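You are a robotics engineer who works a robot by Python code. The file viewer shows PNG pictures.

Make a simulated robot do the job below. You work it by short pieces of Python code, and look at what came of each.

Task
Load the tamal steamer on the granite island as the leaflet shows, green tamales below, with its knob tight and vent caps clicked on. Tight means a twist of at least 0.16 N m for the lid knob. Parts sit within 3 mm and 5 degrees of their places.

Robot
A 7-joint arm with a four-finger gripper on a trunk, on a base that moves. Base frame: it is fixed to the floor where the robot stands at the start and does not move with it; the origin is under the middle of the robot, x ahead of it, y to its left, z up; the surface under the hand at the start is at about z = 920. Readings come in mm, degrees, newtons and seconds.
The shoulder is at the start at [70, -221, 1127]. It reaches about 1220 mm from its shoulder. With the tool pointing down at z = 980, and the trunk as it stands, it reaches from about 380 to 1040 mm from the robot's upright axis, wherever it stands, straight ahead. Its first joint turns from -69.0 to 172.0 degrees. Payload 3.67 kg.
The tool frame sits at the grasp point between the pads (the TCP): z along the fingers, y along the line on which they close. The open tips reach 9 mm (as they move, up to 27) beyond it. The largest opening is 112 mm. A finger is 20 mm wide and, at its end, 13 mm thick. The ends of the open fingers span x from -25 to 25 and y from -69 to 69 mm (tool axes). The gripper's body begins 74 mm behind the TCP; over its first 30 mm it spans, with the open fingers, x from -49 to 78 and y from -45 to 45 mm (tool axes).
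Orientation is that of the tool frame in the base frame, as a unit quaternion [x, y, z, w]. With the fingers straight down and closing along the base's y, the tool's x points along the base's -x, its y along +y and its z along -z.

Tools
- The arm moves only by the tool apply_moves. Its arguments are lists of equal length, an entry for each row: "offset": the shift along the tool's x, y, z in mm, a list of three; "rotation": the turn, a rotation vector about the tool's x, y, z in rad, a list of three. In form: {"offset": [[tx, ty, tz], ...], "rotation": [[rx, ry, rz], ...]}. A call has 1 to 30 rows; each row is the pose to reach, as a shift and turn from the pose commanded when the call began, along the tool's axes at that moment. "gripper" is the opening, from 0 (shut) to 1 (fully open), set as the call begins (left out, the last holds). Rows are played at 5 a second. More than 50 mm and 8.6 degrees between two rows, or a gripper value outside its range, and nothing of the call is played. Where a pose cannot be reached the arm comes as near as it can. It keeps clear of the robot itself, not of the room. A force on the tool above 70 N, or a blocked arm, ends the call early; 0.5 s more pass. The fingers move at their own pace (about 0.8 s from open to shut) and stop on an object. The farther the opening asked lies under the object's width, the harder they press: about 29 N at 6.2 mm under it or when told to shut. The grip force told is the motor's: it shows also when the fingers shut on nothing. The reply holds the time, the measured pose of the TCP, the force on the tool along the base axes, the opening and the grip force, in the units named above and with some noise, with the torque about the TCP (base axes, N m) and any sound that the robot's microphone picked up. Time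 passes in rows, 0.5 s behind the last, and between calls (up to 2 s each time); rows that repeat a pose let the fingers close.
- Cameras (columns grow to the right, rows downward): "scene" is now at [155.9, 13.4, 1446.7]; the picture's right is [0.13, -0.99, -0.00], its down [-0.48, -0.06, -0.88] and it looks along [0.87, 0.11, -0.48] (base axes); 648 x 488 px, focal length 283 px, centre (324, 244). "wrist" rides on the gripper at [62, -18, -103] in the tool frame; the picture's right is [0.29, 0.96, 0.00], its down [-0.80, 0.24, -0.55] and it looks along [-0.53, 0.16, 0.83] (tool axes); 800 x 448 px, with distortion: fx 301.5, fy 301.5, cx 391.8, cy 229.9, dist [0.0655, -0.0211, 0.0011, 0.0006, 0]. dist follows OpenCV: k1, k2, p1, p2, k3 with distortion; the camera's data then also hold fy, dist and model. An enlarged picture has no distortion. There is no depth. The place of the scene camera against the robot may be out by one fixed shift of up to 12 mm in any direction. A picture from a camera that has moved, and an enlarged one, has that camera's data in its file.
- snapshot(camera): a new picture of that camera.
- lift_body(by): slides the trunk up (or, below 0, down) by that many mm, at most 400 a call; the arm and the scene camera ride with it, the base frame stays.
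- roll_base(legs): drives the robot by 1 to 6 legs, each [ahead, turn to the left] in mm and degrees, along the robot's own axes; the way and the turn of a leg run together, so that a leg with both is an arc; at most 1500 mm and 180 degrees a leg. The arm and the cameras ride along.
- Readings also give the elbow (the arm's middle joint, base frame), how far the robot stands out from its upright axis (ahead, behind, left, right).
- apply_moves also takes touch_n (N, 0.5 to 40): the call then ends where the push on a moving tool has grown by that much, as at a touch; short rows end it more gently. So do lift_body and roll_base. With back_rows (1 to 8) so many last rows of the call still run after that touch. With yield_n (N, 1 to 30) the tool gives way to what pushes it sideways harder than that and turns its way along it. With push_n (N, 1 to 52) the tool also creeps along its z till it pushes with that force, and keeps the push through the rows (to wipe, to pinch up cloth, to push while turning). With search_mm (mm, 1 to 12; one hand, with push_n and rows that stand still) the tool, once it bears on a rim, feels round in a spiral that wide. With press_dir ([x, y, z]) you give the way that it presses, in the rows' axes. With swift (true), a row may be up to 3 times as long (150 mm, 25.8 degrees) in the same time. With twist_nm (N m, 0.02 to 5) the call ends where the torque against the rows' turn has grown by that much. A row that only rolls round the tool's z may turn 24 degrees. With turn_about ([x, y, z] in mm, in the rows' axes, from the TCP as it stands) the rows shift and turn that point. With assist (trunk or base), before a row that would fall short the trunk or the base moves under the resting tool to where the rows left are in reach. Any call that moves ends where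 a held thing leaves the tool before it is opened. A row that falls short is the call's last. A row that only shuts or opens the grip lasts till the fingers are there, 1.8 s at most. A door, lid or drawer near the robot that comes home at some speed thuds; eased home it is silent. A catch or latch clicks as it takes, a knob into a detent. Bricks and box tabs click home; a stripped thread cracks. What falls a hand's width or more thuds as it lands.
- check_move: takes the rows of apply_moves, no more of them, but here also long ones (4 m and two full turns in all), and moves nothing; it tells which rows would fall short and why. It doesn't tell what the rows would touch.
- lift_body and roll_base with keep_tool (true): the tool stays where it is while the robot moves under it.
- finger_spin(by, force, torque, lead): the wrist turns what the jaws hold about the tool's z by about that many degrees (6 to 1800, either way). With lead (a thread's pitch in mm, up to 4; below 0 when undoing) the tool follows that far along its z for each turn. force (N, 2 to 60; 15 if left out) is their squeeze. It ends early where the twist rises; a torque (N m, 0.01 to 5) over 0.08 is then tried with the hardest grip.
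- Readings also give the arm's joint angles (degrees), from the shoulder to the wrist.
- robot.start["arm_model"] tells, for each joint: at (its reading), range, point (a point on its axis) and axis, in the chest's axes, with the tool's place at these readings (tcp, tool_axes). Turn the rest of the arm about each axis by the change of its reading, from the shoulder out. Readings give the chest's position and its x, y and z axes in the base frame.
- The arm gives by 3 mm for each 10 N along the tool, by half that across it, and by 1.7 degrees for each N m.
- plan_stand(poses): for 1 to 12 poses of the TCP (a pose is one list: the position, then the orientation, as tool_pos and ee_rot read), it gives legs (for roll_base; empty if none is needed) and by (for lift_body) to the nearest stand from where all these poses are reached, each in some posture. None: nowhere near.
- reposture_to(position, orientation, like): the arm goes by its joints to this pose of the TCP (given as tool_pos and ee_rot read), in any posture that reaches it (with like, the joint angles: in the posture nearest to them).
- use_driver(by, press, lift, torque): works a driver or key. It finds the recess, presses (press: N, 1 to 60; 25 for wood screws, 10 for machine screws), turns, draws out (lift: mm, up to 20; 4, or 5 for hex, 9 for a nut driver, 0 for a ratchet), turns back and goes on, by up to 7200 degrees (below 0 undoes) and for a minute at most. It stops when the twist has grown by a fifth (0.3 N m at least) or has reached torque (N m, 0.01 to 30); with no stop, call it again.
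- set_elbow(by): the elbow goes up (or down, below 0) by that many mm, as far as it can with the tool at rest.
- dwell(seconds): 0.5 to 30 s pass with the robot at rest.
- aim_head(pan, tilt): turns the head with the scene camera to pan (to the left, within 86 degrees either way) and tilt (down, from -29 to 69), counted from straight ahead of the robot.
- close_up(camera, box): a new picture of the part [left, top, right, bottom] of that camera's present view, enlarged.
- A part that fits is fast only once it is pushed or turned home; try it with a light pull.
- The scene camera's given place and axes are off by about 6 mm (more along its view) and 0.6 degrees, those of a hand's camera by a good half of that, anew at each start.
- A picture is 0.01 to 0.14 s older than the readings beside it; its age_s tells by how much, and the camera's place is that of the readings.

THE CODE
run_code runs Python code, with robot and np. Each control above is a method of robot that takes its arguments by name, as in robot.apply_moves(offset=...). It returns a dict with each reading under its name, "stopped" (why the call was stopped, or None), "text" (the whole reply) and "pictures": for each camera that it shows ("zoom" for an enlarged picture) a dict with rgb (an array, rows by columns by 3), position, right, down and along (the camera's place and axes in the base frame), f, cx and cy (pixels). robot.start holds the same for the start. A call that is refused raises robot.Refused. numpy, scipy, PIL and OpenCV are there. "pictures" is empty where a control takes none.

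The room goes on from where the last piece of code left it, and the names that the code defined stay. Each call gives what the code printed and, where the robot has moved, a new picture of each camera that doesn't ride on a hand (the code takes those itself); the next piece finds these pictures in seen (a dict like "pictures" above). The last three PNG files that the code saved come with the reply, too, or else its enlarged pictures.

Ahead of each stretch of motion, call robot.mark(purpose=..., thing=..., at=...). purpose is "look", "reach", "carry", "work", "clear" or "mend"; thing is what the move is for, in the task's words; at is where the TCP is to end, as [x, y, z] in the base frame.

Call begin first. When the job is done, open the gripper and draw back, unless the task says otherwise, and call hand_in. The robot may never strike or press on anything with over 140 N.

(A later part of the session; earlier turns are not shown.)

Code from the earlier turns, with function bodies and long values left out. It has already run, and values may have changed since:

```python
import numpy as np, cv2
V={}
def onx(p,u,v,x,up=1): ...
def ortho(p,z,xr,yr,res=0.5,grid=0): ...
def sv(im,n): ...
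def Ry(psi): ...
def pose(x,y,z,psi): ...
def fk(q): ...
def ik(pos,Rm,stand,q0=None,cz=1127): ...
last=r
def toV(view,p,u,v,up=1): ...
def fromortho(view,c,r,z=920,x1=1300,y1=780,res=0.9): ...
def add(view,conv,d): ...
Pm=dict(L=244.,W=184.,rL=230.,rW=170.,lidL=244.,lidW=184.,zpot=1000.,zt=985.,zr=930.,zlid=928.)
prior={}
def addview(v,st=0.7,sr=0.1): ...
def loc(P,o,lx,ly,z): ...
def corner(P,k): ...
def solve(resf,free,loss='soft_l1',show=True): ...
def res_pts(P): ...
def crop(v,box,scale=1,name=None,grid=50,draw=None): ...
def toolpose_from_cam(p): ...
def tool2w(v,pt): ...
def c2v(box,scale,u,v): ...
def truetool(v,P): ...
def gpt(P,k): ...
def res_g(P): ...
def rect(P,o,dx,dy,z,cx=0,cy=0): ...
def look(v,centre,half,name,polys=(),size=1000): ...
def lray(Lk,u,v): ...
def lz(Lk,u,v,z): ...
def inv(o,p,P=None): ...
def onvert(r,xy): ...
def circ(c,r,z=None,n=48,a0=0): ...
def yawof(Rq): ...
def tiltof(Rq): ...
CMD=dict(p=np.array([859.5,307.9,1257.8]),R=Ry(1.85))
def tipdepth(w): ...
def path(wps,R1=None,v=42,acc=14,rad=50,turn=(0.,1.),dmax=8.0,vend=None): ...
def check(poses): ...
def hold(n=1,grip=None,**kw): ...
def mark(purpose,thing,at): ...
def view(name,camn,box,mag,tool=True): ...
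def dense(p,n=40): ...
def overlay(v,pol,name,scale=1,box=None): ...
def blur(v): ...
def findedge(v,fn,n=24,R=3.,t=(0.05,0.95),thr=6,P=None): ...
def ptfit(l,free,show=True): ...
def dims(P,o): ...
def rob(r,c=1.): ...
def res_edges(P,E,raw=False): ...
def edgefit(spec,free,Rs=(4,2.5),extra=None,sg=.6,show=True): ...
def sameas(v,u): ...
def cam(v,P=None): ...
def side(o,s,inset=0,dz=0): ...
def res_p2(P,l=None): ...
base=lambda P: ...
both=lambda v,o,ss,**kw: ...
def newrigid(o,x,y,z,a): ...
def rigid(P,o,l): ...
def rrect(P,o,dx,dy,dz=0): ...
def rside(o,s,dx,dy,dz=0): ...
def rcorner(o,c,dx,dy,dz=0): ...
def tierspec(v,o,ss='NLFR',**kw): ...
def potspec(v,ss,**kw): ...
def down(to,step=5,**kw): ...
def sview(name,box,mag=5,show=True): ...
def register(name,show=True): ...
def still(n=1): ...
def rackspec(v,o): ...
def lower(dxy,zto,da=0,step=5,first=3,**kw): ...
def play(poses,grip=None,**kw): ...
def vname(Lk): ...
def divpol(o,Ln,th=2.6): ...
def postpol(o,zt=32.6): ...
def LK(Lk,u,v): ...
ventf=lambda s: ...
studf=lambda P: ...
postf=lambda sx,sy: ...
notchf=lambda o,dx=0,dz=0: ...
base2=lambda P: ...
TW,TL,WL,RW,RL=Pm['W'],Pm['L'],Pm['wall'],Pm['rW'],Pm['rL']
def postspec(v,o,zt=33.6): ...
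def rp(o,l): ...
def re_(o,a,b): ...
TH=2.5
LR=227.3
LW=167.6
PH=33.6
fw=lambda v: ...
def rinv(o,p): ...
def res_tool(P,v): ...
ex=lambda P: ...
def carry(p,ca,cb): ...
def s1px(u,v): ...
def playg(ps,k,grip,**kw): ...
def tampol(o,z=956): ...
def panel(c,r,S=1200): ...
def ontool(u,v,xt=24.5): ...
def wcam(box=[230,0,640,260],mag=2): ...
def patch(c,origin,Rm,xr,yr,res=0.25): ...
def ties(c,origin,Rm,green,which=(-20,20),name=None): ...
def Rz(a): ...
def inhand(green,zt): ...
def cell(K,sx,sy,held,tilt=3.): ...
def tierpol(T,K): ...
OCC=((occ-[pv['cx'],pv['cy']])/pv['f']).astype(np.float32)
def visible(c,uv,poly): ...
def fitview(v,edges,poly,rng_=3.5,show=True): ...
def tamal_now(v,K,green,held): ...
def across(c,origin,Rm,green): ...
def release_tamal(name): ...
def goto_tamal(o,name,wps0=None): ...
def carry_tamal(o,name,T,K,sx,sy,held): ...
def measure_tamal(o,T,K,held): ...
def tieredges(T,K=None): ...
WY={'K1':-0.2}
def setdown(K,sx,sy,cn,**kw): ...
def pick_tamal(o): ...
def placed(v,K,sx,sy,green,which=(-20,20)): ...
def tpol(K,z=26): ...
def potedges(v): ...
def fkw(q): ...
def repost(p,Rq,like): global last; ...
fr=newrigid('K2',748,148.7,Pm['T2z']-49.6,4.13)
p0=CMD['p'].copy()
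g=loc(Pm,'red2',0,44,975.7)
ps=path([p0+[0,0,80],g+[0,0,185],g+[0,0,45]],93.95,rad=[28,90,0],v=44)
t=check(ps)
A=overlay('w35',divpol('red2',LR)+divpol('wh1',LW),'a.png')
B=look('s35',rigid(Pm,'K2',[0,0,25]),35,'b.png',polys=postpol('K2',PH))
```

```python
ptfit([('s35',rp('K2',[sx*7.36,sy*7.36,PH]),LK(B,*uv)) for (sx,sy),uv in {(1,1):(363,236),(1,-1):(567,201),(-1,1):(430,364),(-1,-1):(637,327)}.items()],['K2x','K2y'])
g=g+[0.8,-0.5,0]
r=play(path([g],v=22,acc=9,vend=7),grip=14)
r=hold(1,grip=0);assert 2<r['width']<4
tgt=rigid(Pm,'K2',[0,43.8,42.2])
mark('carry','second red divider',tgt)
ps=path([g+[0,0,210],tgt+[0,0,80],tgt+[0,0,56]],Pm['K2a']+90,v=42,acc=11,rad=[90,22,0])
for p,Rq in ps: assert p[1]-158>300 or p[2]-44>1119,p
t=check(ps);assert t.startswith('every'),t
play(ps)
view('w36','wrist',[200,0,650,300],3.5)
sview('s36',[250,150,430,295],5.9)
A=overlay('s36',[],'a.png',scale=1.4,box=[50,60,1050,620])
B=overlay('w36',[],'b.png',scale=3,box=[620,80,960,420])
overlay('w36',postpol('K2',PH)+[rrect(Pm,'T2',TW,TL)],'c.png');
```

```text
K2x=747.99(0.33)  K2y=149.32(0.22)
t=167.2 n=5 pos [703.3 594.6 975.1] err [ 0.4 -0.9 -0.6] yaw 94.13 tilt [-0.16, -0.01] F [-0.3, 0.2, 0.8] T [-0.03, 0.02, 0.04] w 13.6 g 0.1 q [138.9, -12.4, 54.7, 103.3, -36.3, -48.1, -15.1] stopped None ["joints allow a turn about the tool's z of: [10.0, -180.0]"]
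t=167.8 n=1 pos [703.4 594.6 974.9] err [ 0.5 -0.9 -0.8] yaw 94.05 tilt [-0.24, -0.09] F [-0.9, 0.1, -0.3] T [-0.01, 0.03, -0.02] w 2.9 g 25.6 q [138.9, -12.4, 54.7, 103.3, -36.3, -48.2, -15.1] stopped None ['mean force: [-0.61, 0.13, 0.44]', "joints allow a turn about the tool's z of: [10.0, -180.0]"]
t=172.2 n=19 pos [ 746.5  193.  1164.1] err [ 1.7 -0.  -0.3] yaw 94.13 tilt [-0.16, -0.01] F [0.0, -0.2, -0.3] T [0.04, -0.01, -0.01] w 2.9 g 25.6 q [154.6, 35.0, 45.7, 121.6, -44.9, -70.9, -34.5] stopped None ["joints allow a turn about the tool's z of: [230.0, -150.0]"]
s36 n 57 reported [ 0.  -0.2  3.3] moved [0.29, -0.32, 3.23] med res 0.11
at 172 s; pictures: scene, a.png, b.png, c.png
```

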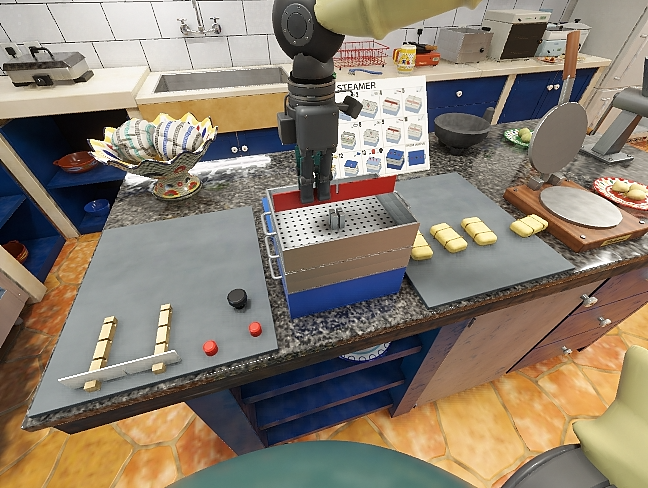

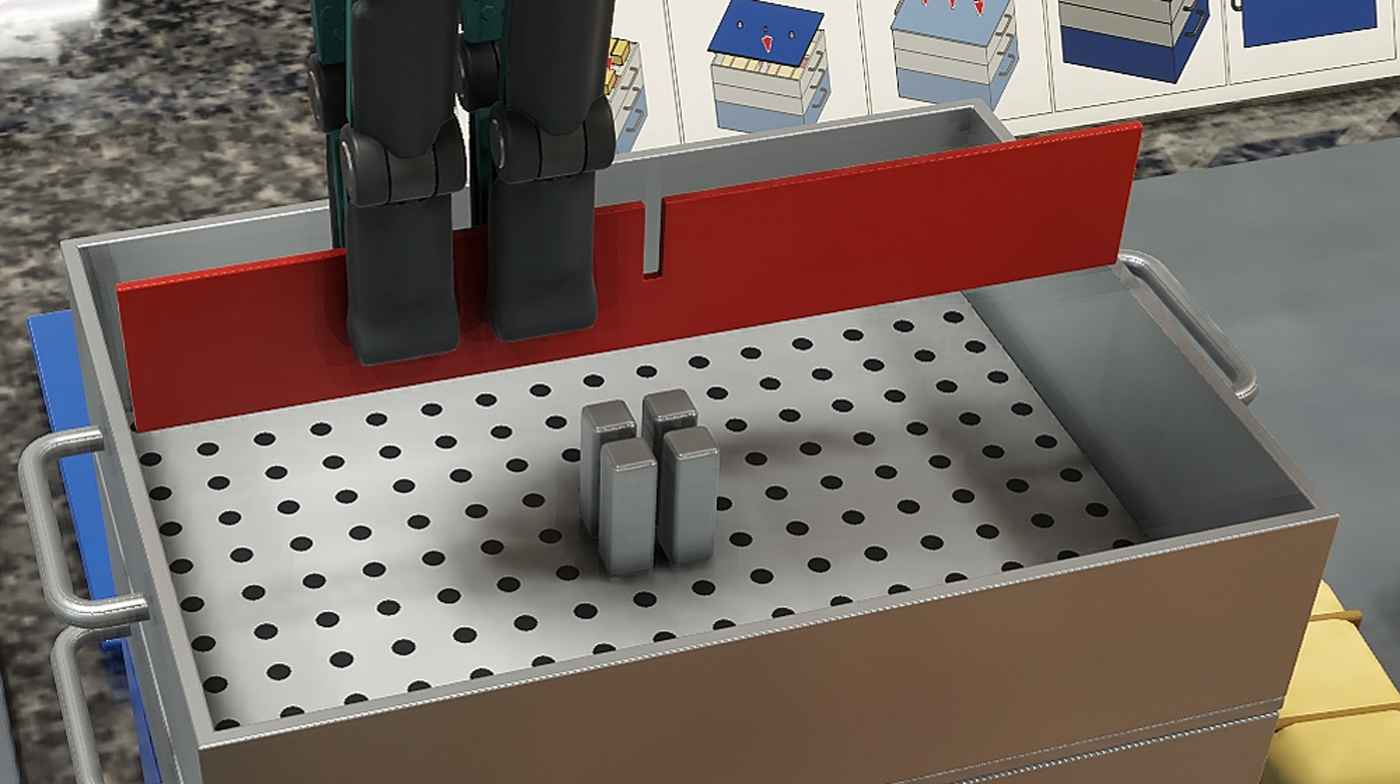

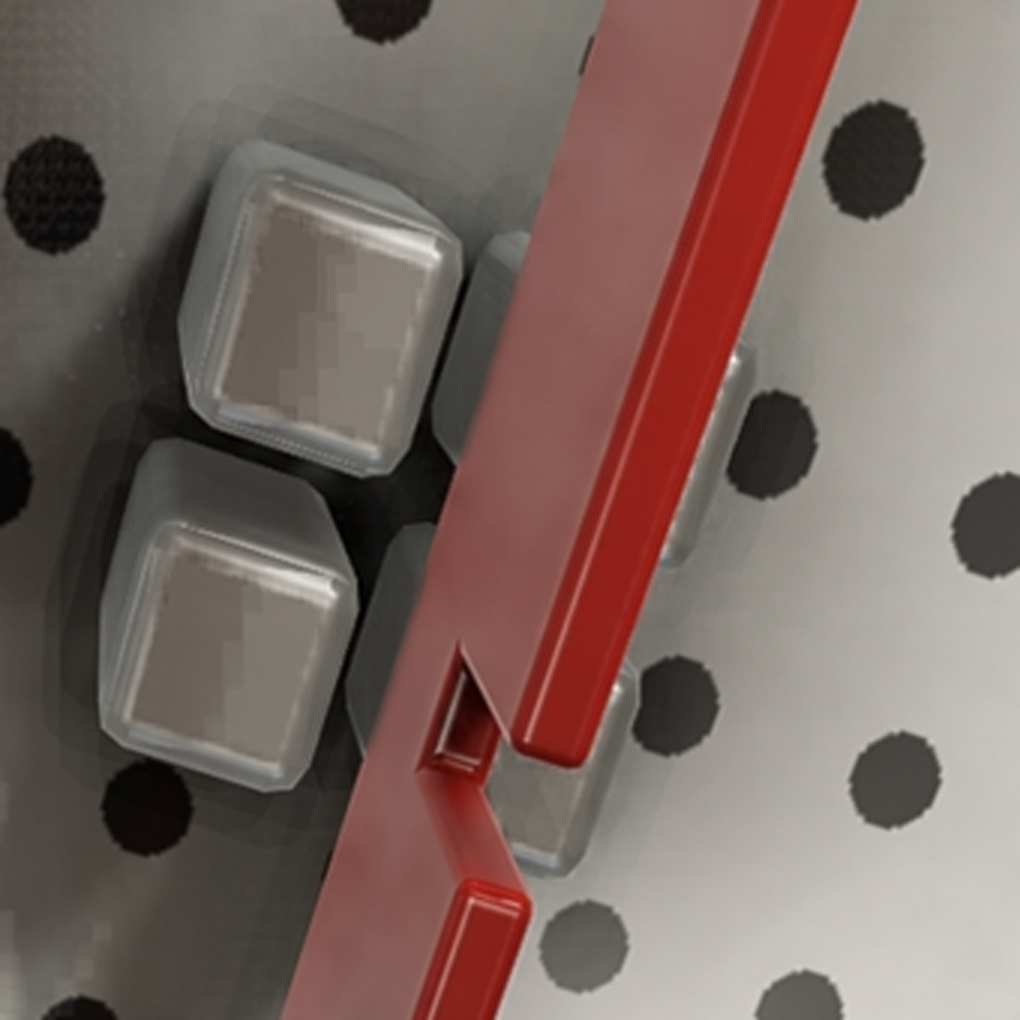

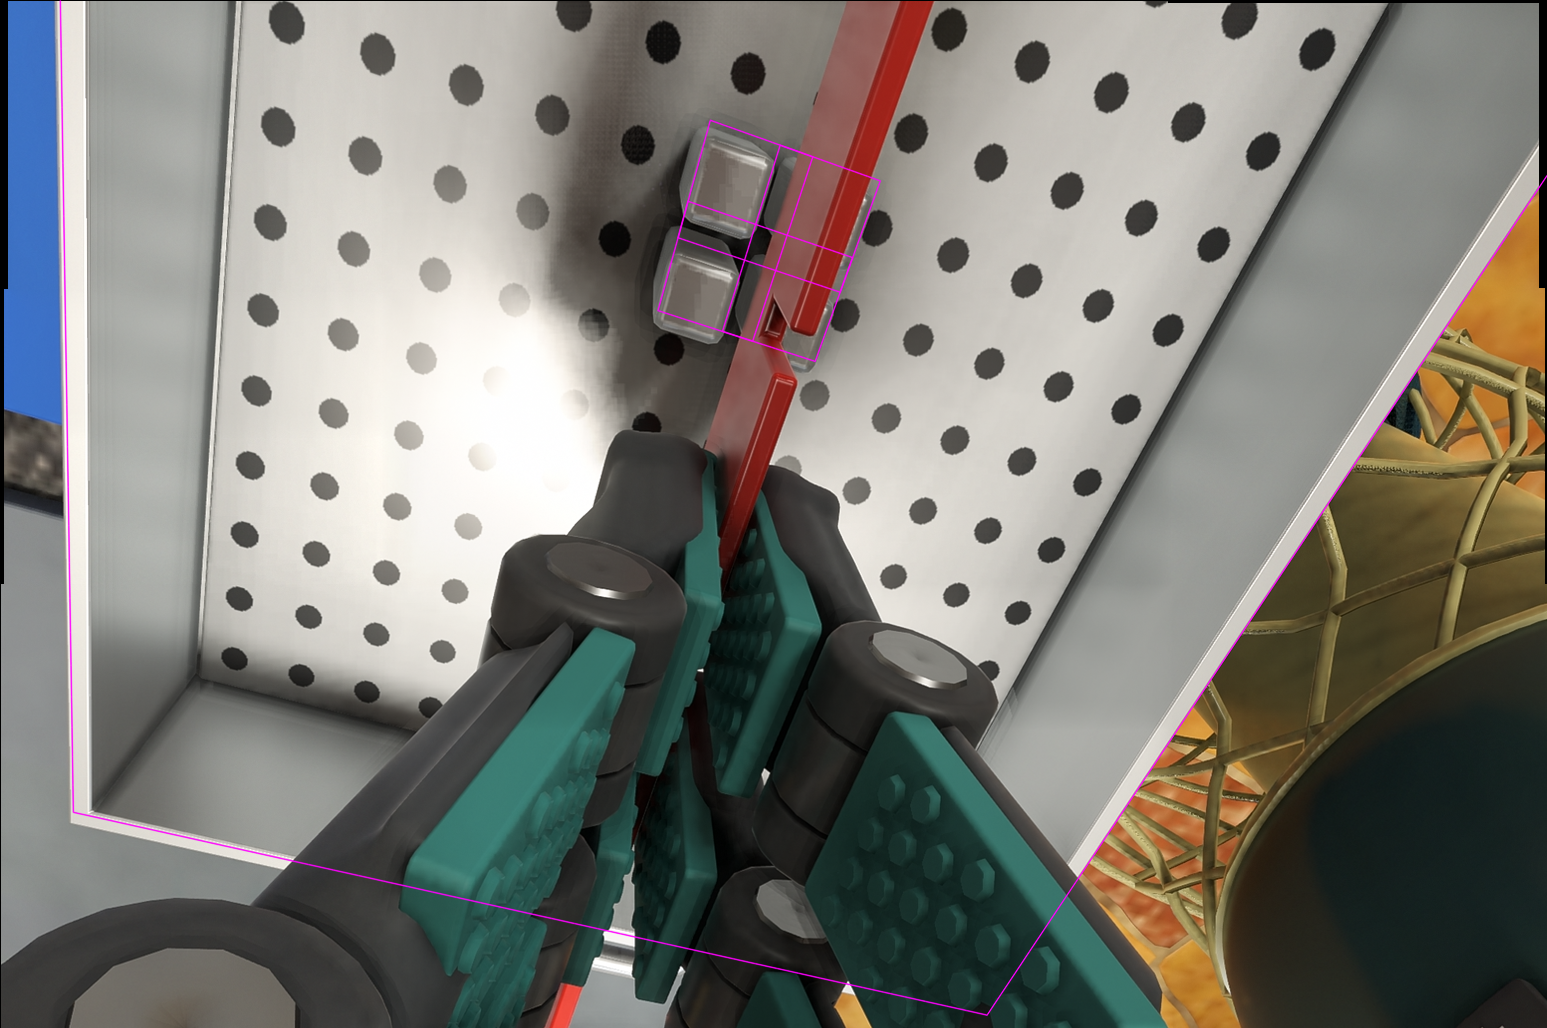

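```python
fr=newrigid('h',Pm['K2x'],Pm['K2y'],Pm['K2z']+56+36,Pm['K2a']);prior.pop('hz',None)
pl=[('s36',rp('h',[0,LR/2,0]),LK(A,117,286)),('s36',rp('h',[0,-LR/2,0]),LK(A,1141,122)),('s36',rp('h',[-TH/2,LR/2,-36]),LK(A,137,431)),('s36',rp('h',[-TH/2,-LR/2,-36]),LK(A,1116,264)),('s36',rp('h',[0,0,0]),LK(A,654,200)),
('w36',rp('h',[0,0,0]),LK(B,523,826)),('w36',rp('h',[0,0,-18]),LK(B,458,722)),('w36',rp('K2',[7.36,-7.36,PH]),LK(B,324,326)),('w36',rp('K2',[7.36,7.36,PH]),LK(B,232,652)),
('w36',rcorner('T2','FL',TW,TL),np.array([71,823.]))]
for (sx,sy),uv in {(1,1):(609,413),(1,-1):(671,402),(-1,1):(628,452),(-1,-1):(692,440)}.items(): pl.append(('s36',rp('K2',[sx*7.36,sy*7.36,PH]),LK(A,*uv)))
ex=lambda P:res_p2(P,pl)
for i in range(3): prior[f'w36_{i}']=(0,1.2)
solve(ex,fr+fw('w36')+['K2x','K2y'],loss='linear',show=False)
sp=tierspec('w36','T2','F',t=(.05,.6))+tierspec('w36','T2','N',t=(.55,.85))+tierspec('w36','T2','L',t=(.8,.97),n=8)+tierspec('s36','T2','N',t=(.05,.95))+tierspec('s36','T2','L')
sp+=[('w36',re_('h',[TH/2,-35,-36],[TH/2,15,-36])),('w36',re_('h',[-TH/2,-25,-.3],[-TH/2,15,-.3])),('s36',re_('h',[-TH/2,110,-36],[-TH/2,-110,-36])),('s36',re_('h',[TH/2,-5,-.3],[TH/2,-110,-.3])),('s36',re_('h',[TH/2,110,-.3],[TH/2,72,-.3]))]
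edgefit(sp,fr+fw('w36')+fw('s36')+['K2x','K2y','K2z'],Rs=(4,2),extra=ex)
print(ex(Pm))
for l in ([0,0,-36],[0,0,0],[0,LR/2,-36],[0,-LR/2,-36]): print(l,np.round(rinv('K2',rigid(Pm,'h',l)),2).tolist())
print(truetool('w36',Pm)[0],CMD['p'])
```

```text
hx=748.86(0.14)  hy=150.23(0.15)  hz=1158.59(0.15)  ha=4.02(0.14)  hu=0.02(0.10)  hv=-1.10(0.27)  w36_0=-0.06(0.29)  w36_1=-1.85(0.25)  w36_2=-0.43(0.14)  w36_3=0.03(0.08)  w36_4=0.02(0.07)  w36_5=0.10(0.05)  s36_0=0.02(0.24)  s36_1=-0.21(0.20)  s36_2=3.60(0.24)  s36_3=0.00(0.02)  s36_4=0.02(0.02)  s36_5=0.00(0.03)  K2x=747.86(0.12)  K2y=149.12(0.13)  K2z=1066.23(0.23)
edges n/med/sd: 20/0.4/0.5 15/-1.0/0.3 21/0.7/0.5 11/-2.1/0.2 8/0.1/0.0 8/-0.3/0.2 24/-0.2/0.1 23/0.1/0.2 24/0.2/0.3 24/-0.2/0.2 - 22/-0.2/0.3 24/0.4/0.1 24/-0.1/0.3 24/-0.0/0.1
[-0.5  0.   0.4  0.5  0.6  0.5 -0.8 -0.7 -0.3  0.3  0.1  1.   1.8 -0.7  0.4 -0.3 -0.8  0.7 -0.7 -0.3  0.6  0.4 -0.3  0.4  1.4 -0.5 -0.2 -0. ]
[0, 0, -36] [1.77, 1.05, 56.37]
[0, 0, 0] [1.08, 1.03, 92.37]
[0, 113.65, -36] [1.98, 114.69, 56.41]
[0, -113.65, -36] [1.55, -112.6, 56.33]
[ 746.   192.2 1163.6] [ 744.8  193.  1164.4]
at 172 s; pictures: none, as the robot has not moved
```

```python
r=lower([-1.6,-1.35],CMD['p'][2]-56.4-1.0,da=.05,first=4,touch_n=4)
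view('w37','wrist',[365,25,500,150],5.9)
A=overlay('w37',[],'a.png',scale=1.3)
```

```text
t=175.5 n=12 pos [ 743.6  190.7 1107.5] err [ 0.4 -1.   0.5] yaw 94.13 tilt [-0.16, -0.01] F [-0.7, -0.7, 0.7] T [0.11, 0.02, 0.03] w 2.9 g 25.5 q [151.8, 34.5, 43.2, 125.2, -49.1, -65.2, -32.1] stopped stopped in row 12: the force on the tool changed by as much as was asked; the commanded pose now lies on the row's line, as far along as the tool got ["joints allow a turn about the tool's z of: [240.0, -150.0]", "stopped in row 12: the force on the tool changed by as much as was asked; the commanded pose now lies on the row's line, as far along as the tool got"]
at 175 s; pictures: scene, a.png
```

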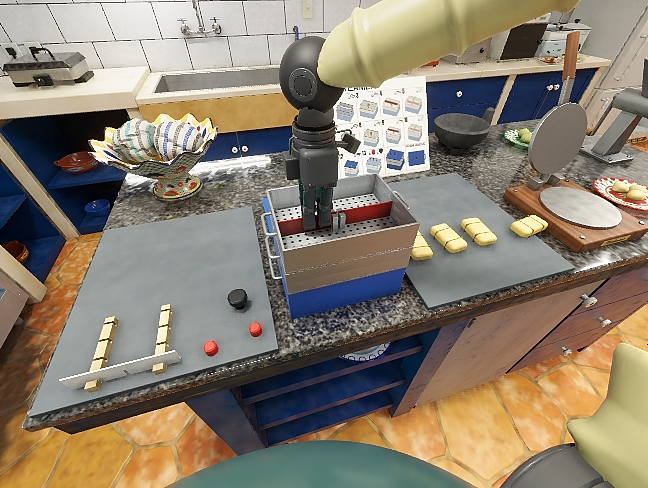

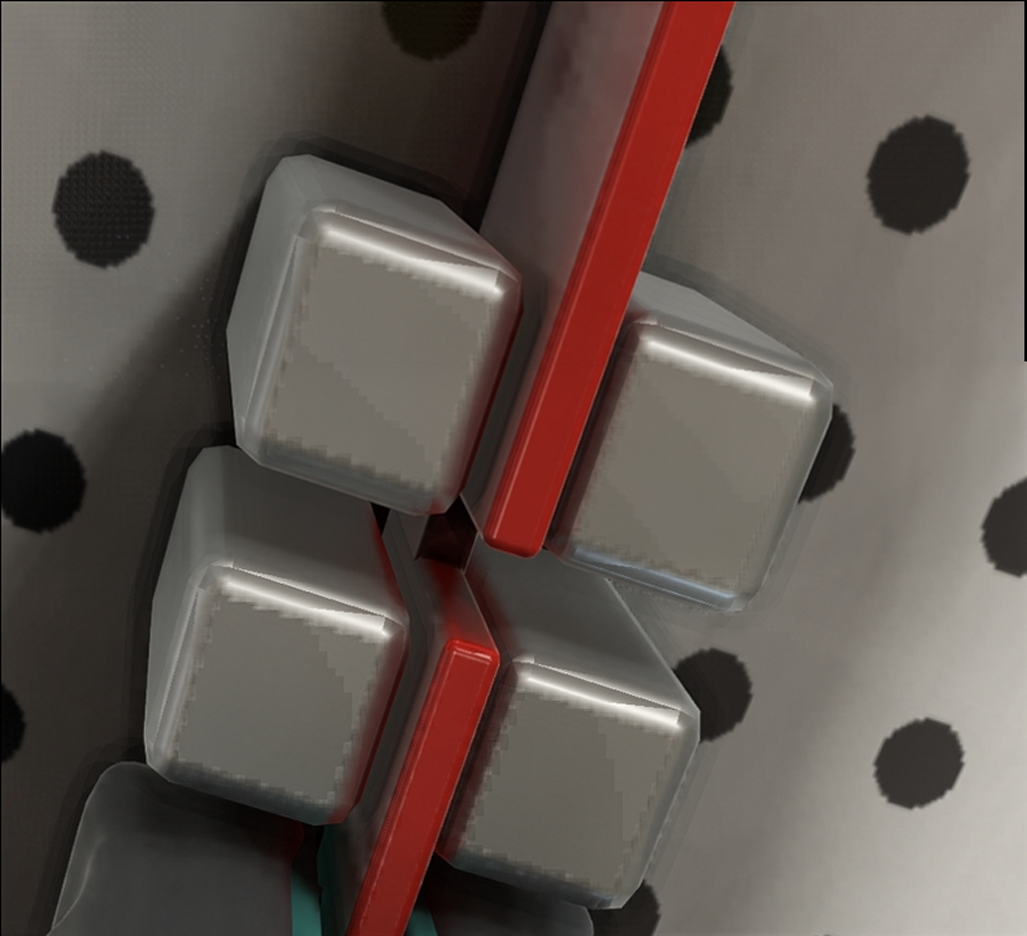

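```python
pc=np.mean([lz(A,*uv,Pm['K2z']+PH) for uv in [(375,363),(690,472),(277,693),(573,788)]],0)
nc=np.mean([lz(A,*uv,Pm['K2z']+36) for uv in [(512,551),(473,647)]],0);print(np.round(nc-pc,2).tolist())
p0=CMD['p'].copy()
mark('clear','second red divider',p0+[0,0,70])
hold(1,grip=14)
g=loc(Pm,'wh1',0,44,976)
mark('reach','second white divider',g)
ps=path([p0+[0,0,75],g+[0,0,185],g+[0,0,42]],Pm['wh1a']+90,rad=[28,90,0],v=44)
t=check(ps+[(g,ps[-1][1])]);assert t.startswith('every'),t
play(ps);print(last['elbow'])
view('w38','wrist',[200,0,650,300],2.5)
A=overlay('w38',divpol('wh1',LW),'a.png')
```

```text
[-0.4, -0.04, 2.4]
t=176.0 n=1 pos [ 744.   191.2 1107.3] err [ 0.8 -0.5 -0.2] yaw 94.13 tilt [-0.24, -0.09] F [0.8, 0.0, -0.5] T [0.03, 0.01, 0.05] w 13.9 g 0.0 q [151.8, 34.4, 43.3, 125.1, -49.1, -65.2, -32.1] stopped None ['mean force: [0.0, 0.27, 0.61]', "joints allow a turn about the tool's z of: [240.0, -150.0]"]
t=179.8 n=17 pos [ 593.9  590.4 1017.7] err [-0.5  1.6 -0.3] yaw 94.13 tilt [-0.24, -0.09] F [0.3, -0.7, -1.2] T [-0.01, 0.0, 0.02] w 13.9 g 0.0 q [148.2, -11.9, 61.8, 112.5, -31.6, -46.2, -9.2] stopped None ["joints allow a turn about the tool's z of: [10.0, -190.0]"]
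[545.2, 226.8, 1549.9]
at 180 s; pictures: scene, a.png
```

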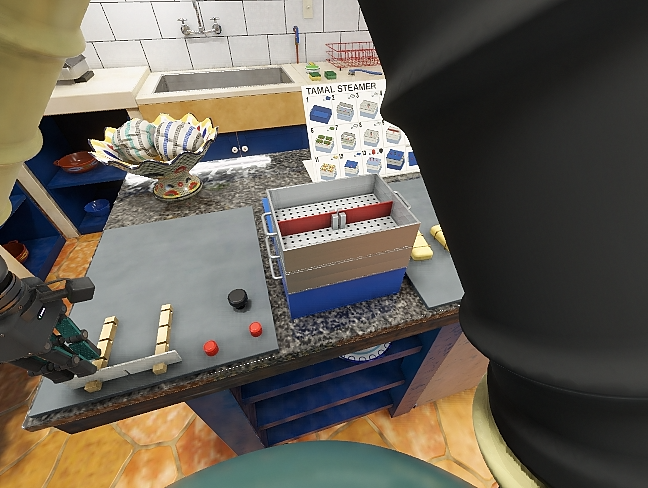

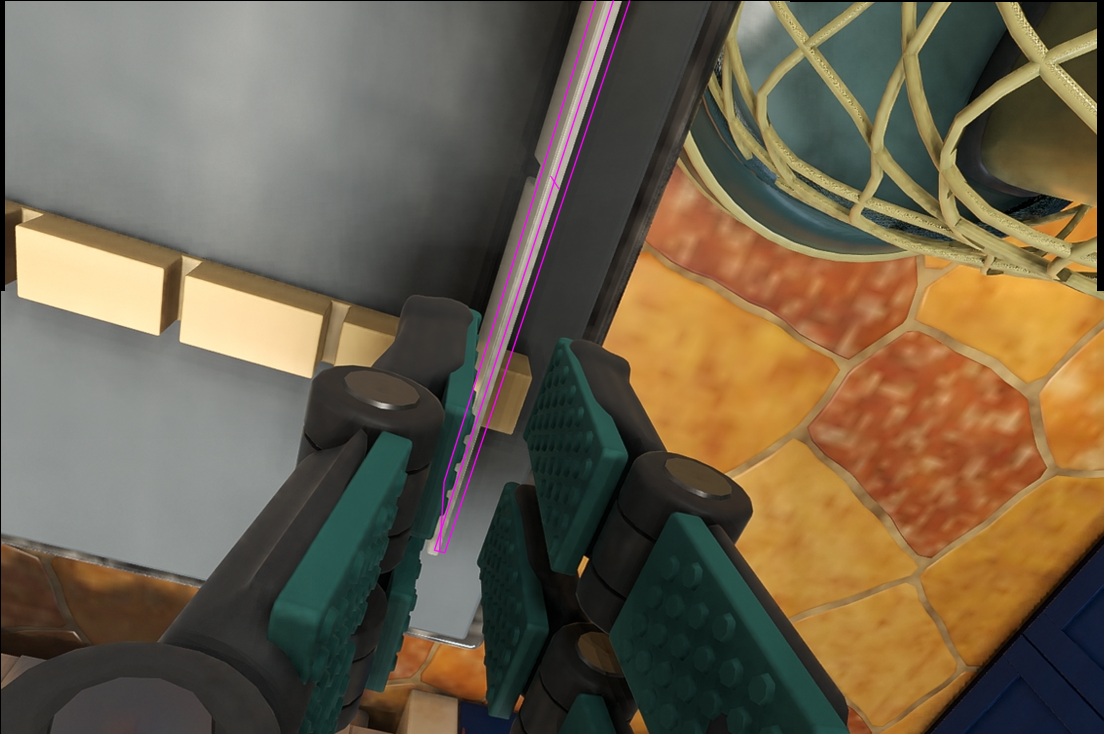

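```python
g=g+[-0.2,0,-0.3]
r=play(path([g],v=22,acc=9,vend=7))
r=hold(1,grip=0);assert 2<r['width']<4
tgt=rigid(Pm,'K2',[43.5,0,43])
mark('carry','second white divider',tgt)
ps=path([g+[0,0,212],tgt+[0,0,82],tgt+[0,0,57]],Pm['K2a'],v=42,acc=11,rad=[90,22,0],turn=(.33,.93))
for p,Rq in ps: assert (p+Rq.apply([128,0,0]))[1]>300 or p[2]-45>1119,p
t=check(ps);assert t.startswith('every'),t
play(ps)
view('w39','wrist',[200,0,650,300],3.5)
sview('s39',[250,145,430,295],5.9)
B=overlay('w39',[],'b.png')
A=overlay('s39',[],'a.png',scale=2,box=[250,100,810,640])
```

```text
t=181.3 n=5 pos [594.7 589.9 976.3] err [0.5 1.1 0.6] yaw 94.13 tilt [-0.24, -0.09] F [-0.1, 0.0, 0.1] T [0.01, -0.02, -0.03] w 13.9 g 0.0 q [144.5, -13.5, 60.8, 113.6, -37.0, -43.2, -4.9] stopped None ["joints allow a turn about the tool's z of: [0.0, -190.0]"]
t=181.8 n=1 pos [594.8 589.8 976.1] err [0.6 1.  0.4] yaw 94.13 tilt [-0.24, -0.09] F [-0.4, 0.1, 0.0] T [-0.03, 0.01, 0.0] w 2.6 g 25.6 q [144.5, -13.5, 60.8, 113.6, -36.9, -43.2, -5.0] stopped None ['mean force: [0.2, -0.02, 0.0]', "joints allow a turn about the tool's z of: [0.0, -190.0]"]
t=186.9 n=23 pos [ 792.6  151.4 1165.8] err [ 1.3 -0.9 -0.4] yaw 4.01 tilt [0.0, 0.0] F [0.1, -0.1, 0.0] T [0.0, -0.01, 0.01] w 2.6 g 25.3 q [160.8, 28.6, 31.3, 116.7, -37.7, -65.6, 40.9] stopped None ["joints allow a turn about the tool's z of: [150.0, -240.0]"]
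s39 n 60 reported [ 0.3 -0.4  3.5] moved [0.1, 0.06, 3.55] med res 0.15
at 187 s; pictures: scene, b.png, a.png
```

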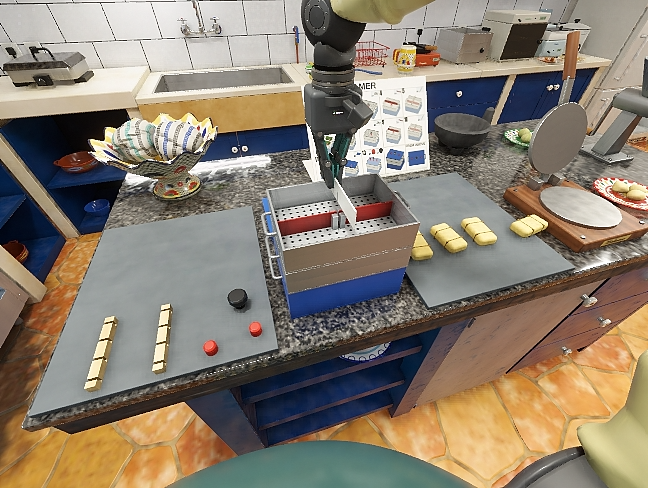

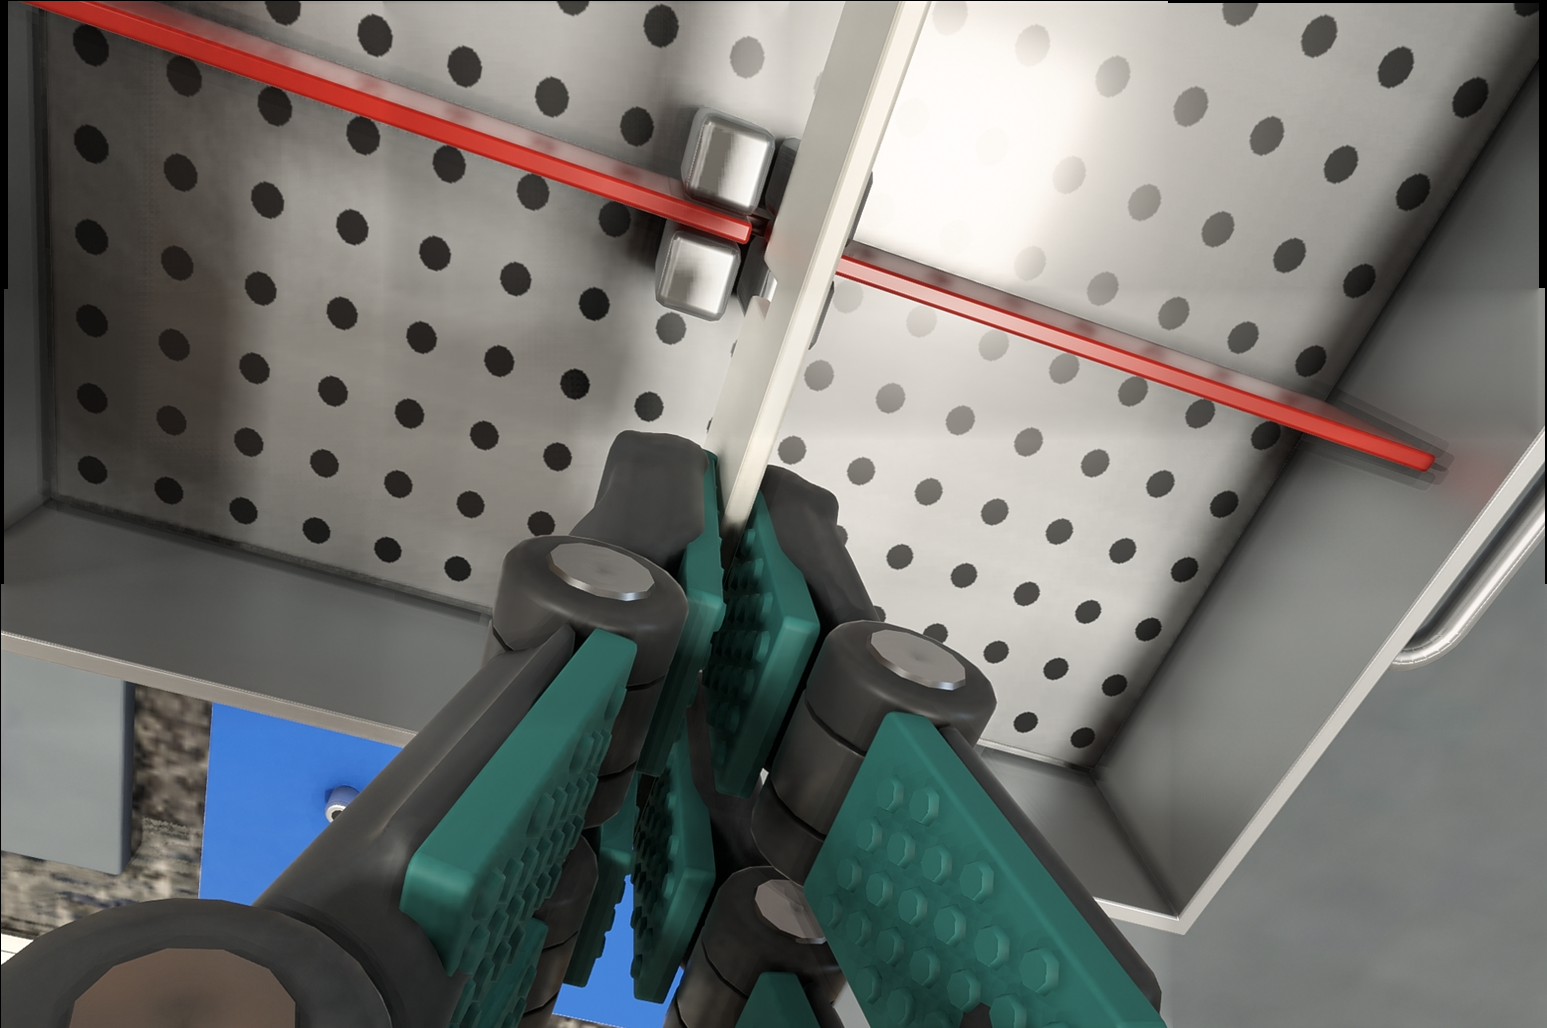

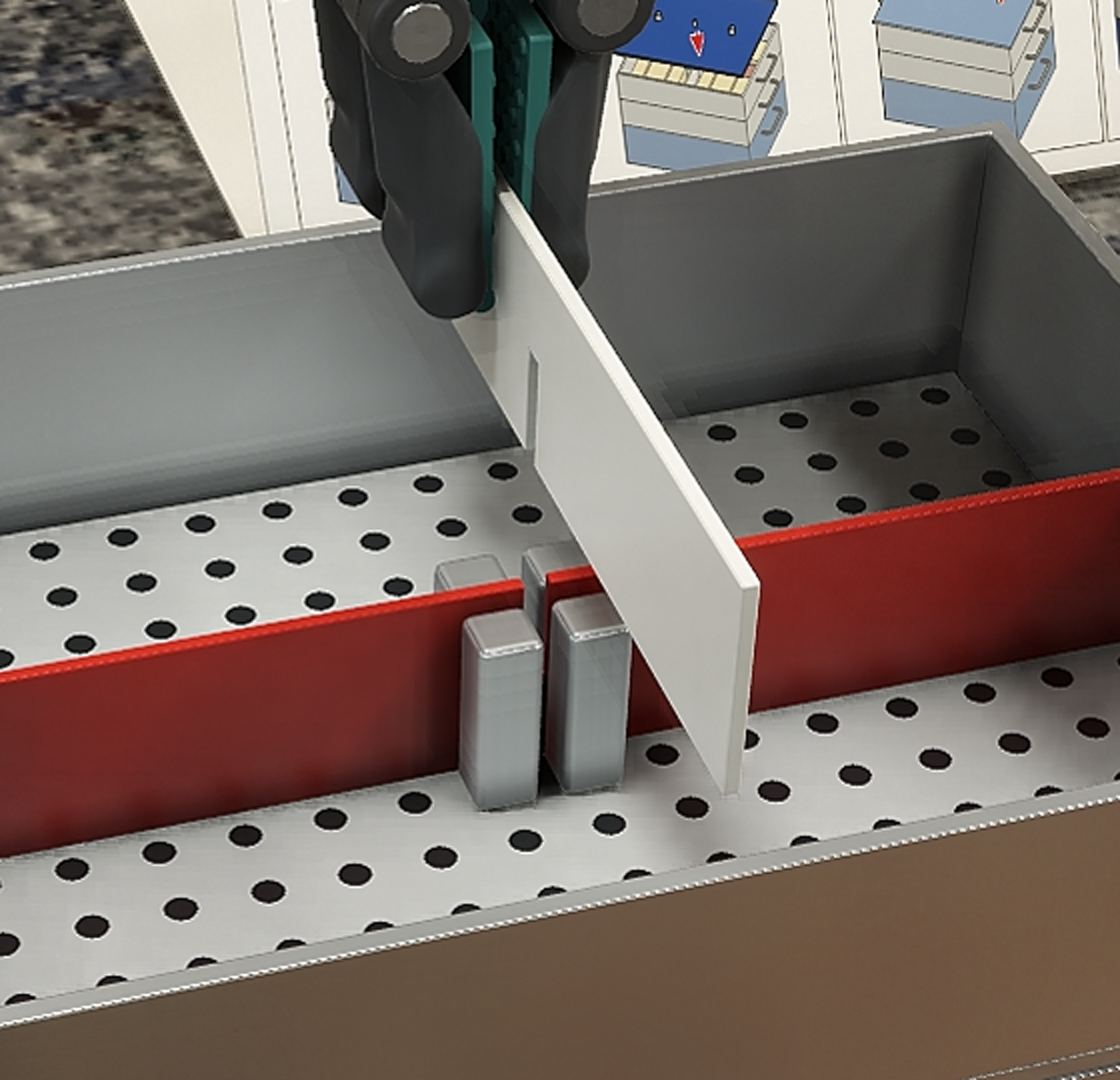

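```python
import inspect
print(B['box'],B['sc'],A['box'],A['sc'],LW,LR,PH,TH)
print([k for k in Pm if k.startswith('w39') or k.startswith('s39')],[round(Pm[k],2) for k in Pm if k.startswith('w39') or k.startswith('s39')])
_=overlay('w39',[],'a.png',1);_=overlay('s39',[],'b.png',2,[250,100,810,640])
```

```text
[0, 0, 1547, 1028] 1 [250, 100, 810, 640] 2 167.6 227.3 33.6 2.5
['w39_0', 'w39_1', 'w39_2', 'w39_3', 'w39_4', 'w39_5', 's39_0', 's39_1', 's39_2', 's39_3', 's39_4', 's39_5'] [0.0, 0.0, 0.0, 0.0, 0.0, 0.0, 0.08, 0.17, 3.85, -0.0, 0.02, -0.0]
at 187 s; pictures: a.png, b.png
```

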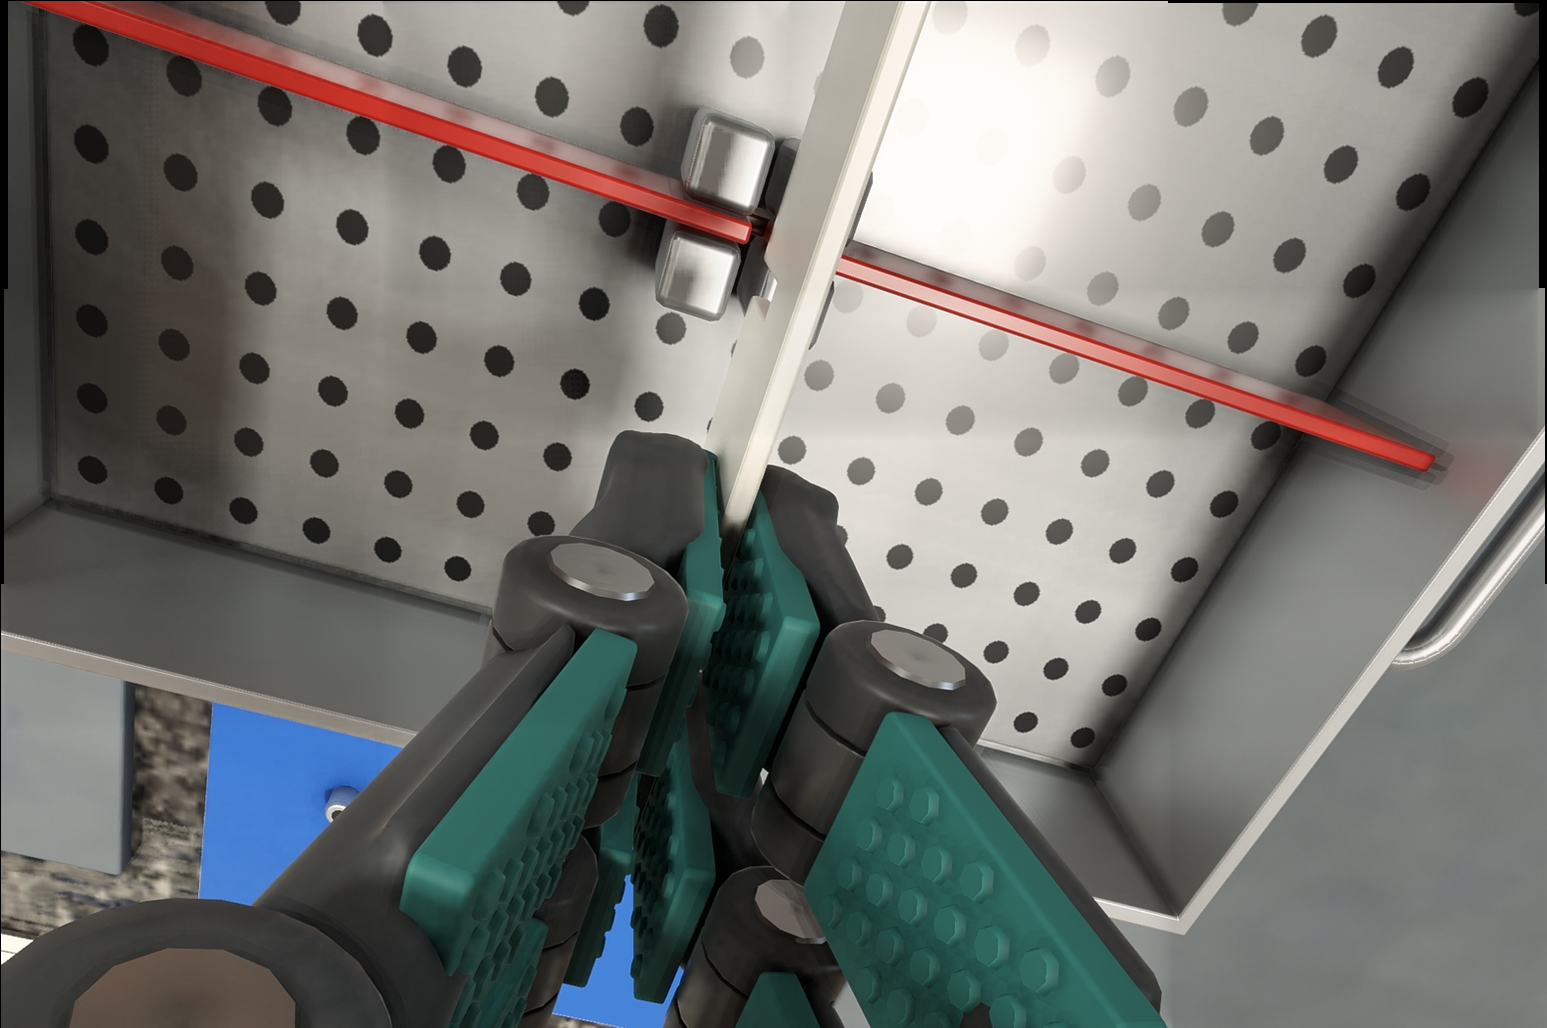

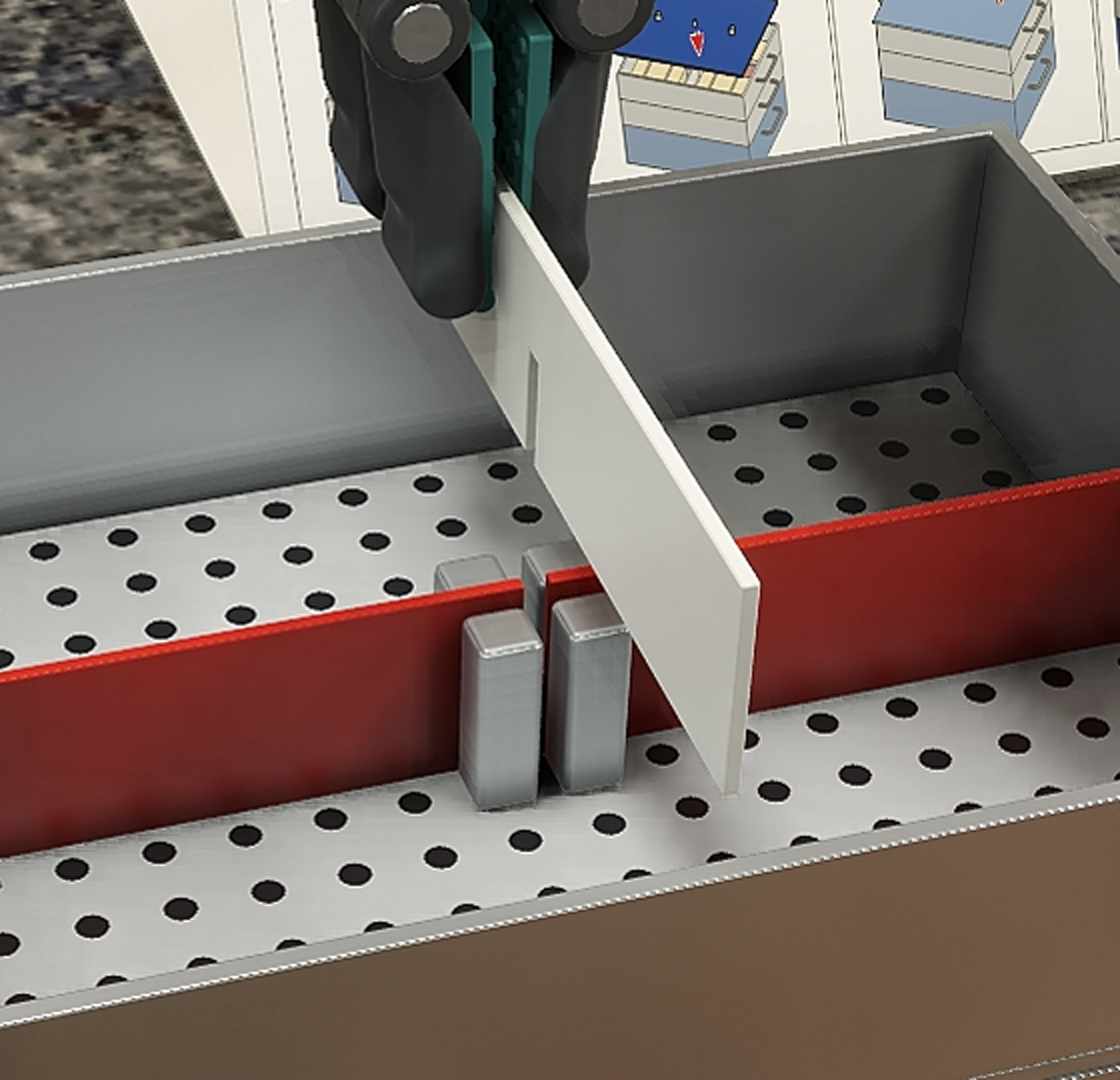

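```python
WY['K2']=-0.2
eds=[rside('T2',s,TW-2*i,TL-2*i) for s in 'NLFR' for i in(0,WL)]+[re_('K2',[s*1.25,a,36.6],[s*1.25,b,36.6]) for s in(-1,1) for a,b in((-110,-15),(25,110))]
print(fitview('w39',eds,OCC))
fh=newrigid('h',Pm['K2x'],Pm['K2y'],Pm['K2z']+92,Pm['K2a']-90)
a_=lambda u,v:np.array(c2v(A['box'],A['sc'],u,v))
l=[('s39',rp('h',[0,-LW/2,0]),a_(749,583)),('s39',rp('h',[0,-LW/2,-36]),a_(730,794)),('s39',rp('h',[-1.3,0,-18]),a_(533,356)),('s39',rp('h',[-1.3,0,-36]),a_(531,457)),
   ('w39',rp('h',[1.3,0,-36]),np.array([759,276.])),('w39',rp('h',[1.3,0,-18]),np.array([772,299.]))]
prior['hv']=(0,1);prior['hu']=(0,1)
ptfit(l,fh)
print('notch bottom in rack',rinv('K2',rigid(Pm,'h',[0,0,-36])))
_=overlay('w39',divpol('h',LW)+postpol('K2')+tierpol('T2','K2')[:3],'a.png',3,[560,50,1000,450]);_=overlay('s39',divpol('h',LW)+postpol('K2')+tierpol('T2','K2')[:3],'b.png',3,[430,170,680,540])
```

```text
w39 delta [0.2, 2.14, -1.51, -0.01, 0.24, 0.04] edges - - 24/0.1 7/-0.3 4/-0.2 7/-0.1 - - 43/-1.1 35/-0.9 48/0.3 52/0.4
(array([ 794. ,  153.3, 1164.3]), array([[-1. , -0.1, -0. ],
       [-0.1,  1. ,  0. ],
       [ 0. ,  0. , -1. ]]))
hx=749.66(0.17)  hy=150.16(0.24)  hz=1160.68(0.36)  ha=-85.11(0.22)  hu=0.42(0.26)  hv=-0.02(0.50)
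notch bottom in rack [ 2.1  0.9 58.5]
at 187 s; pictures: a.png, b.png
```

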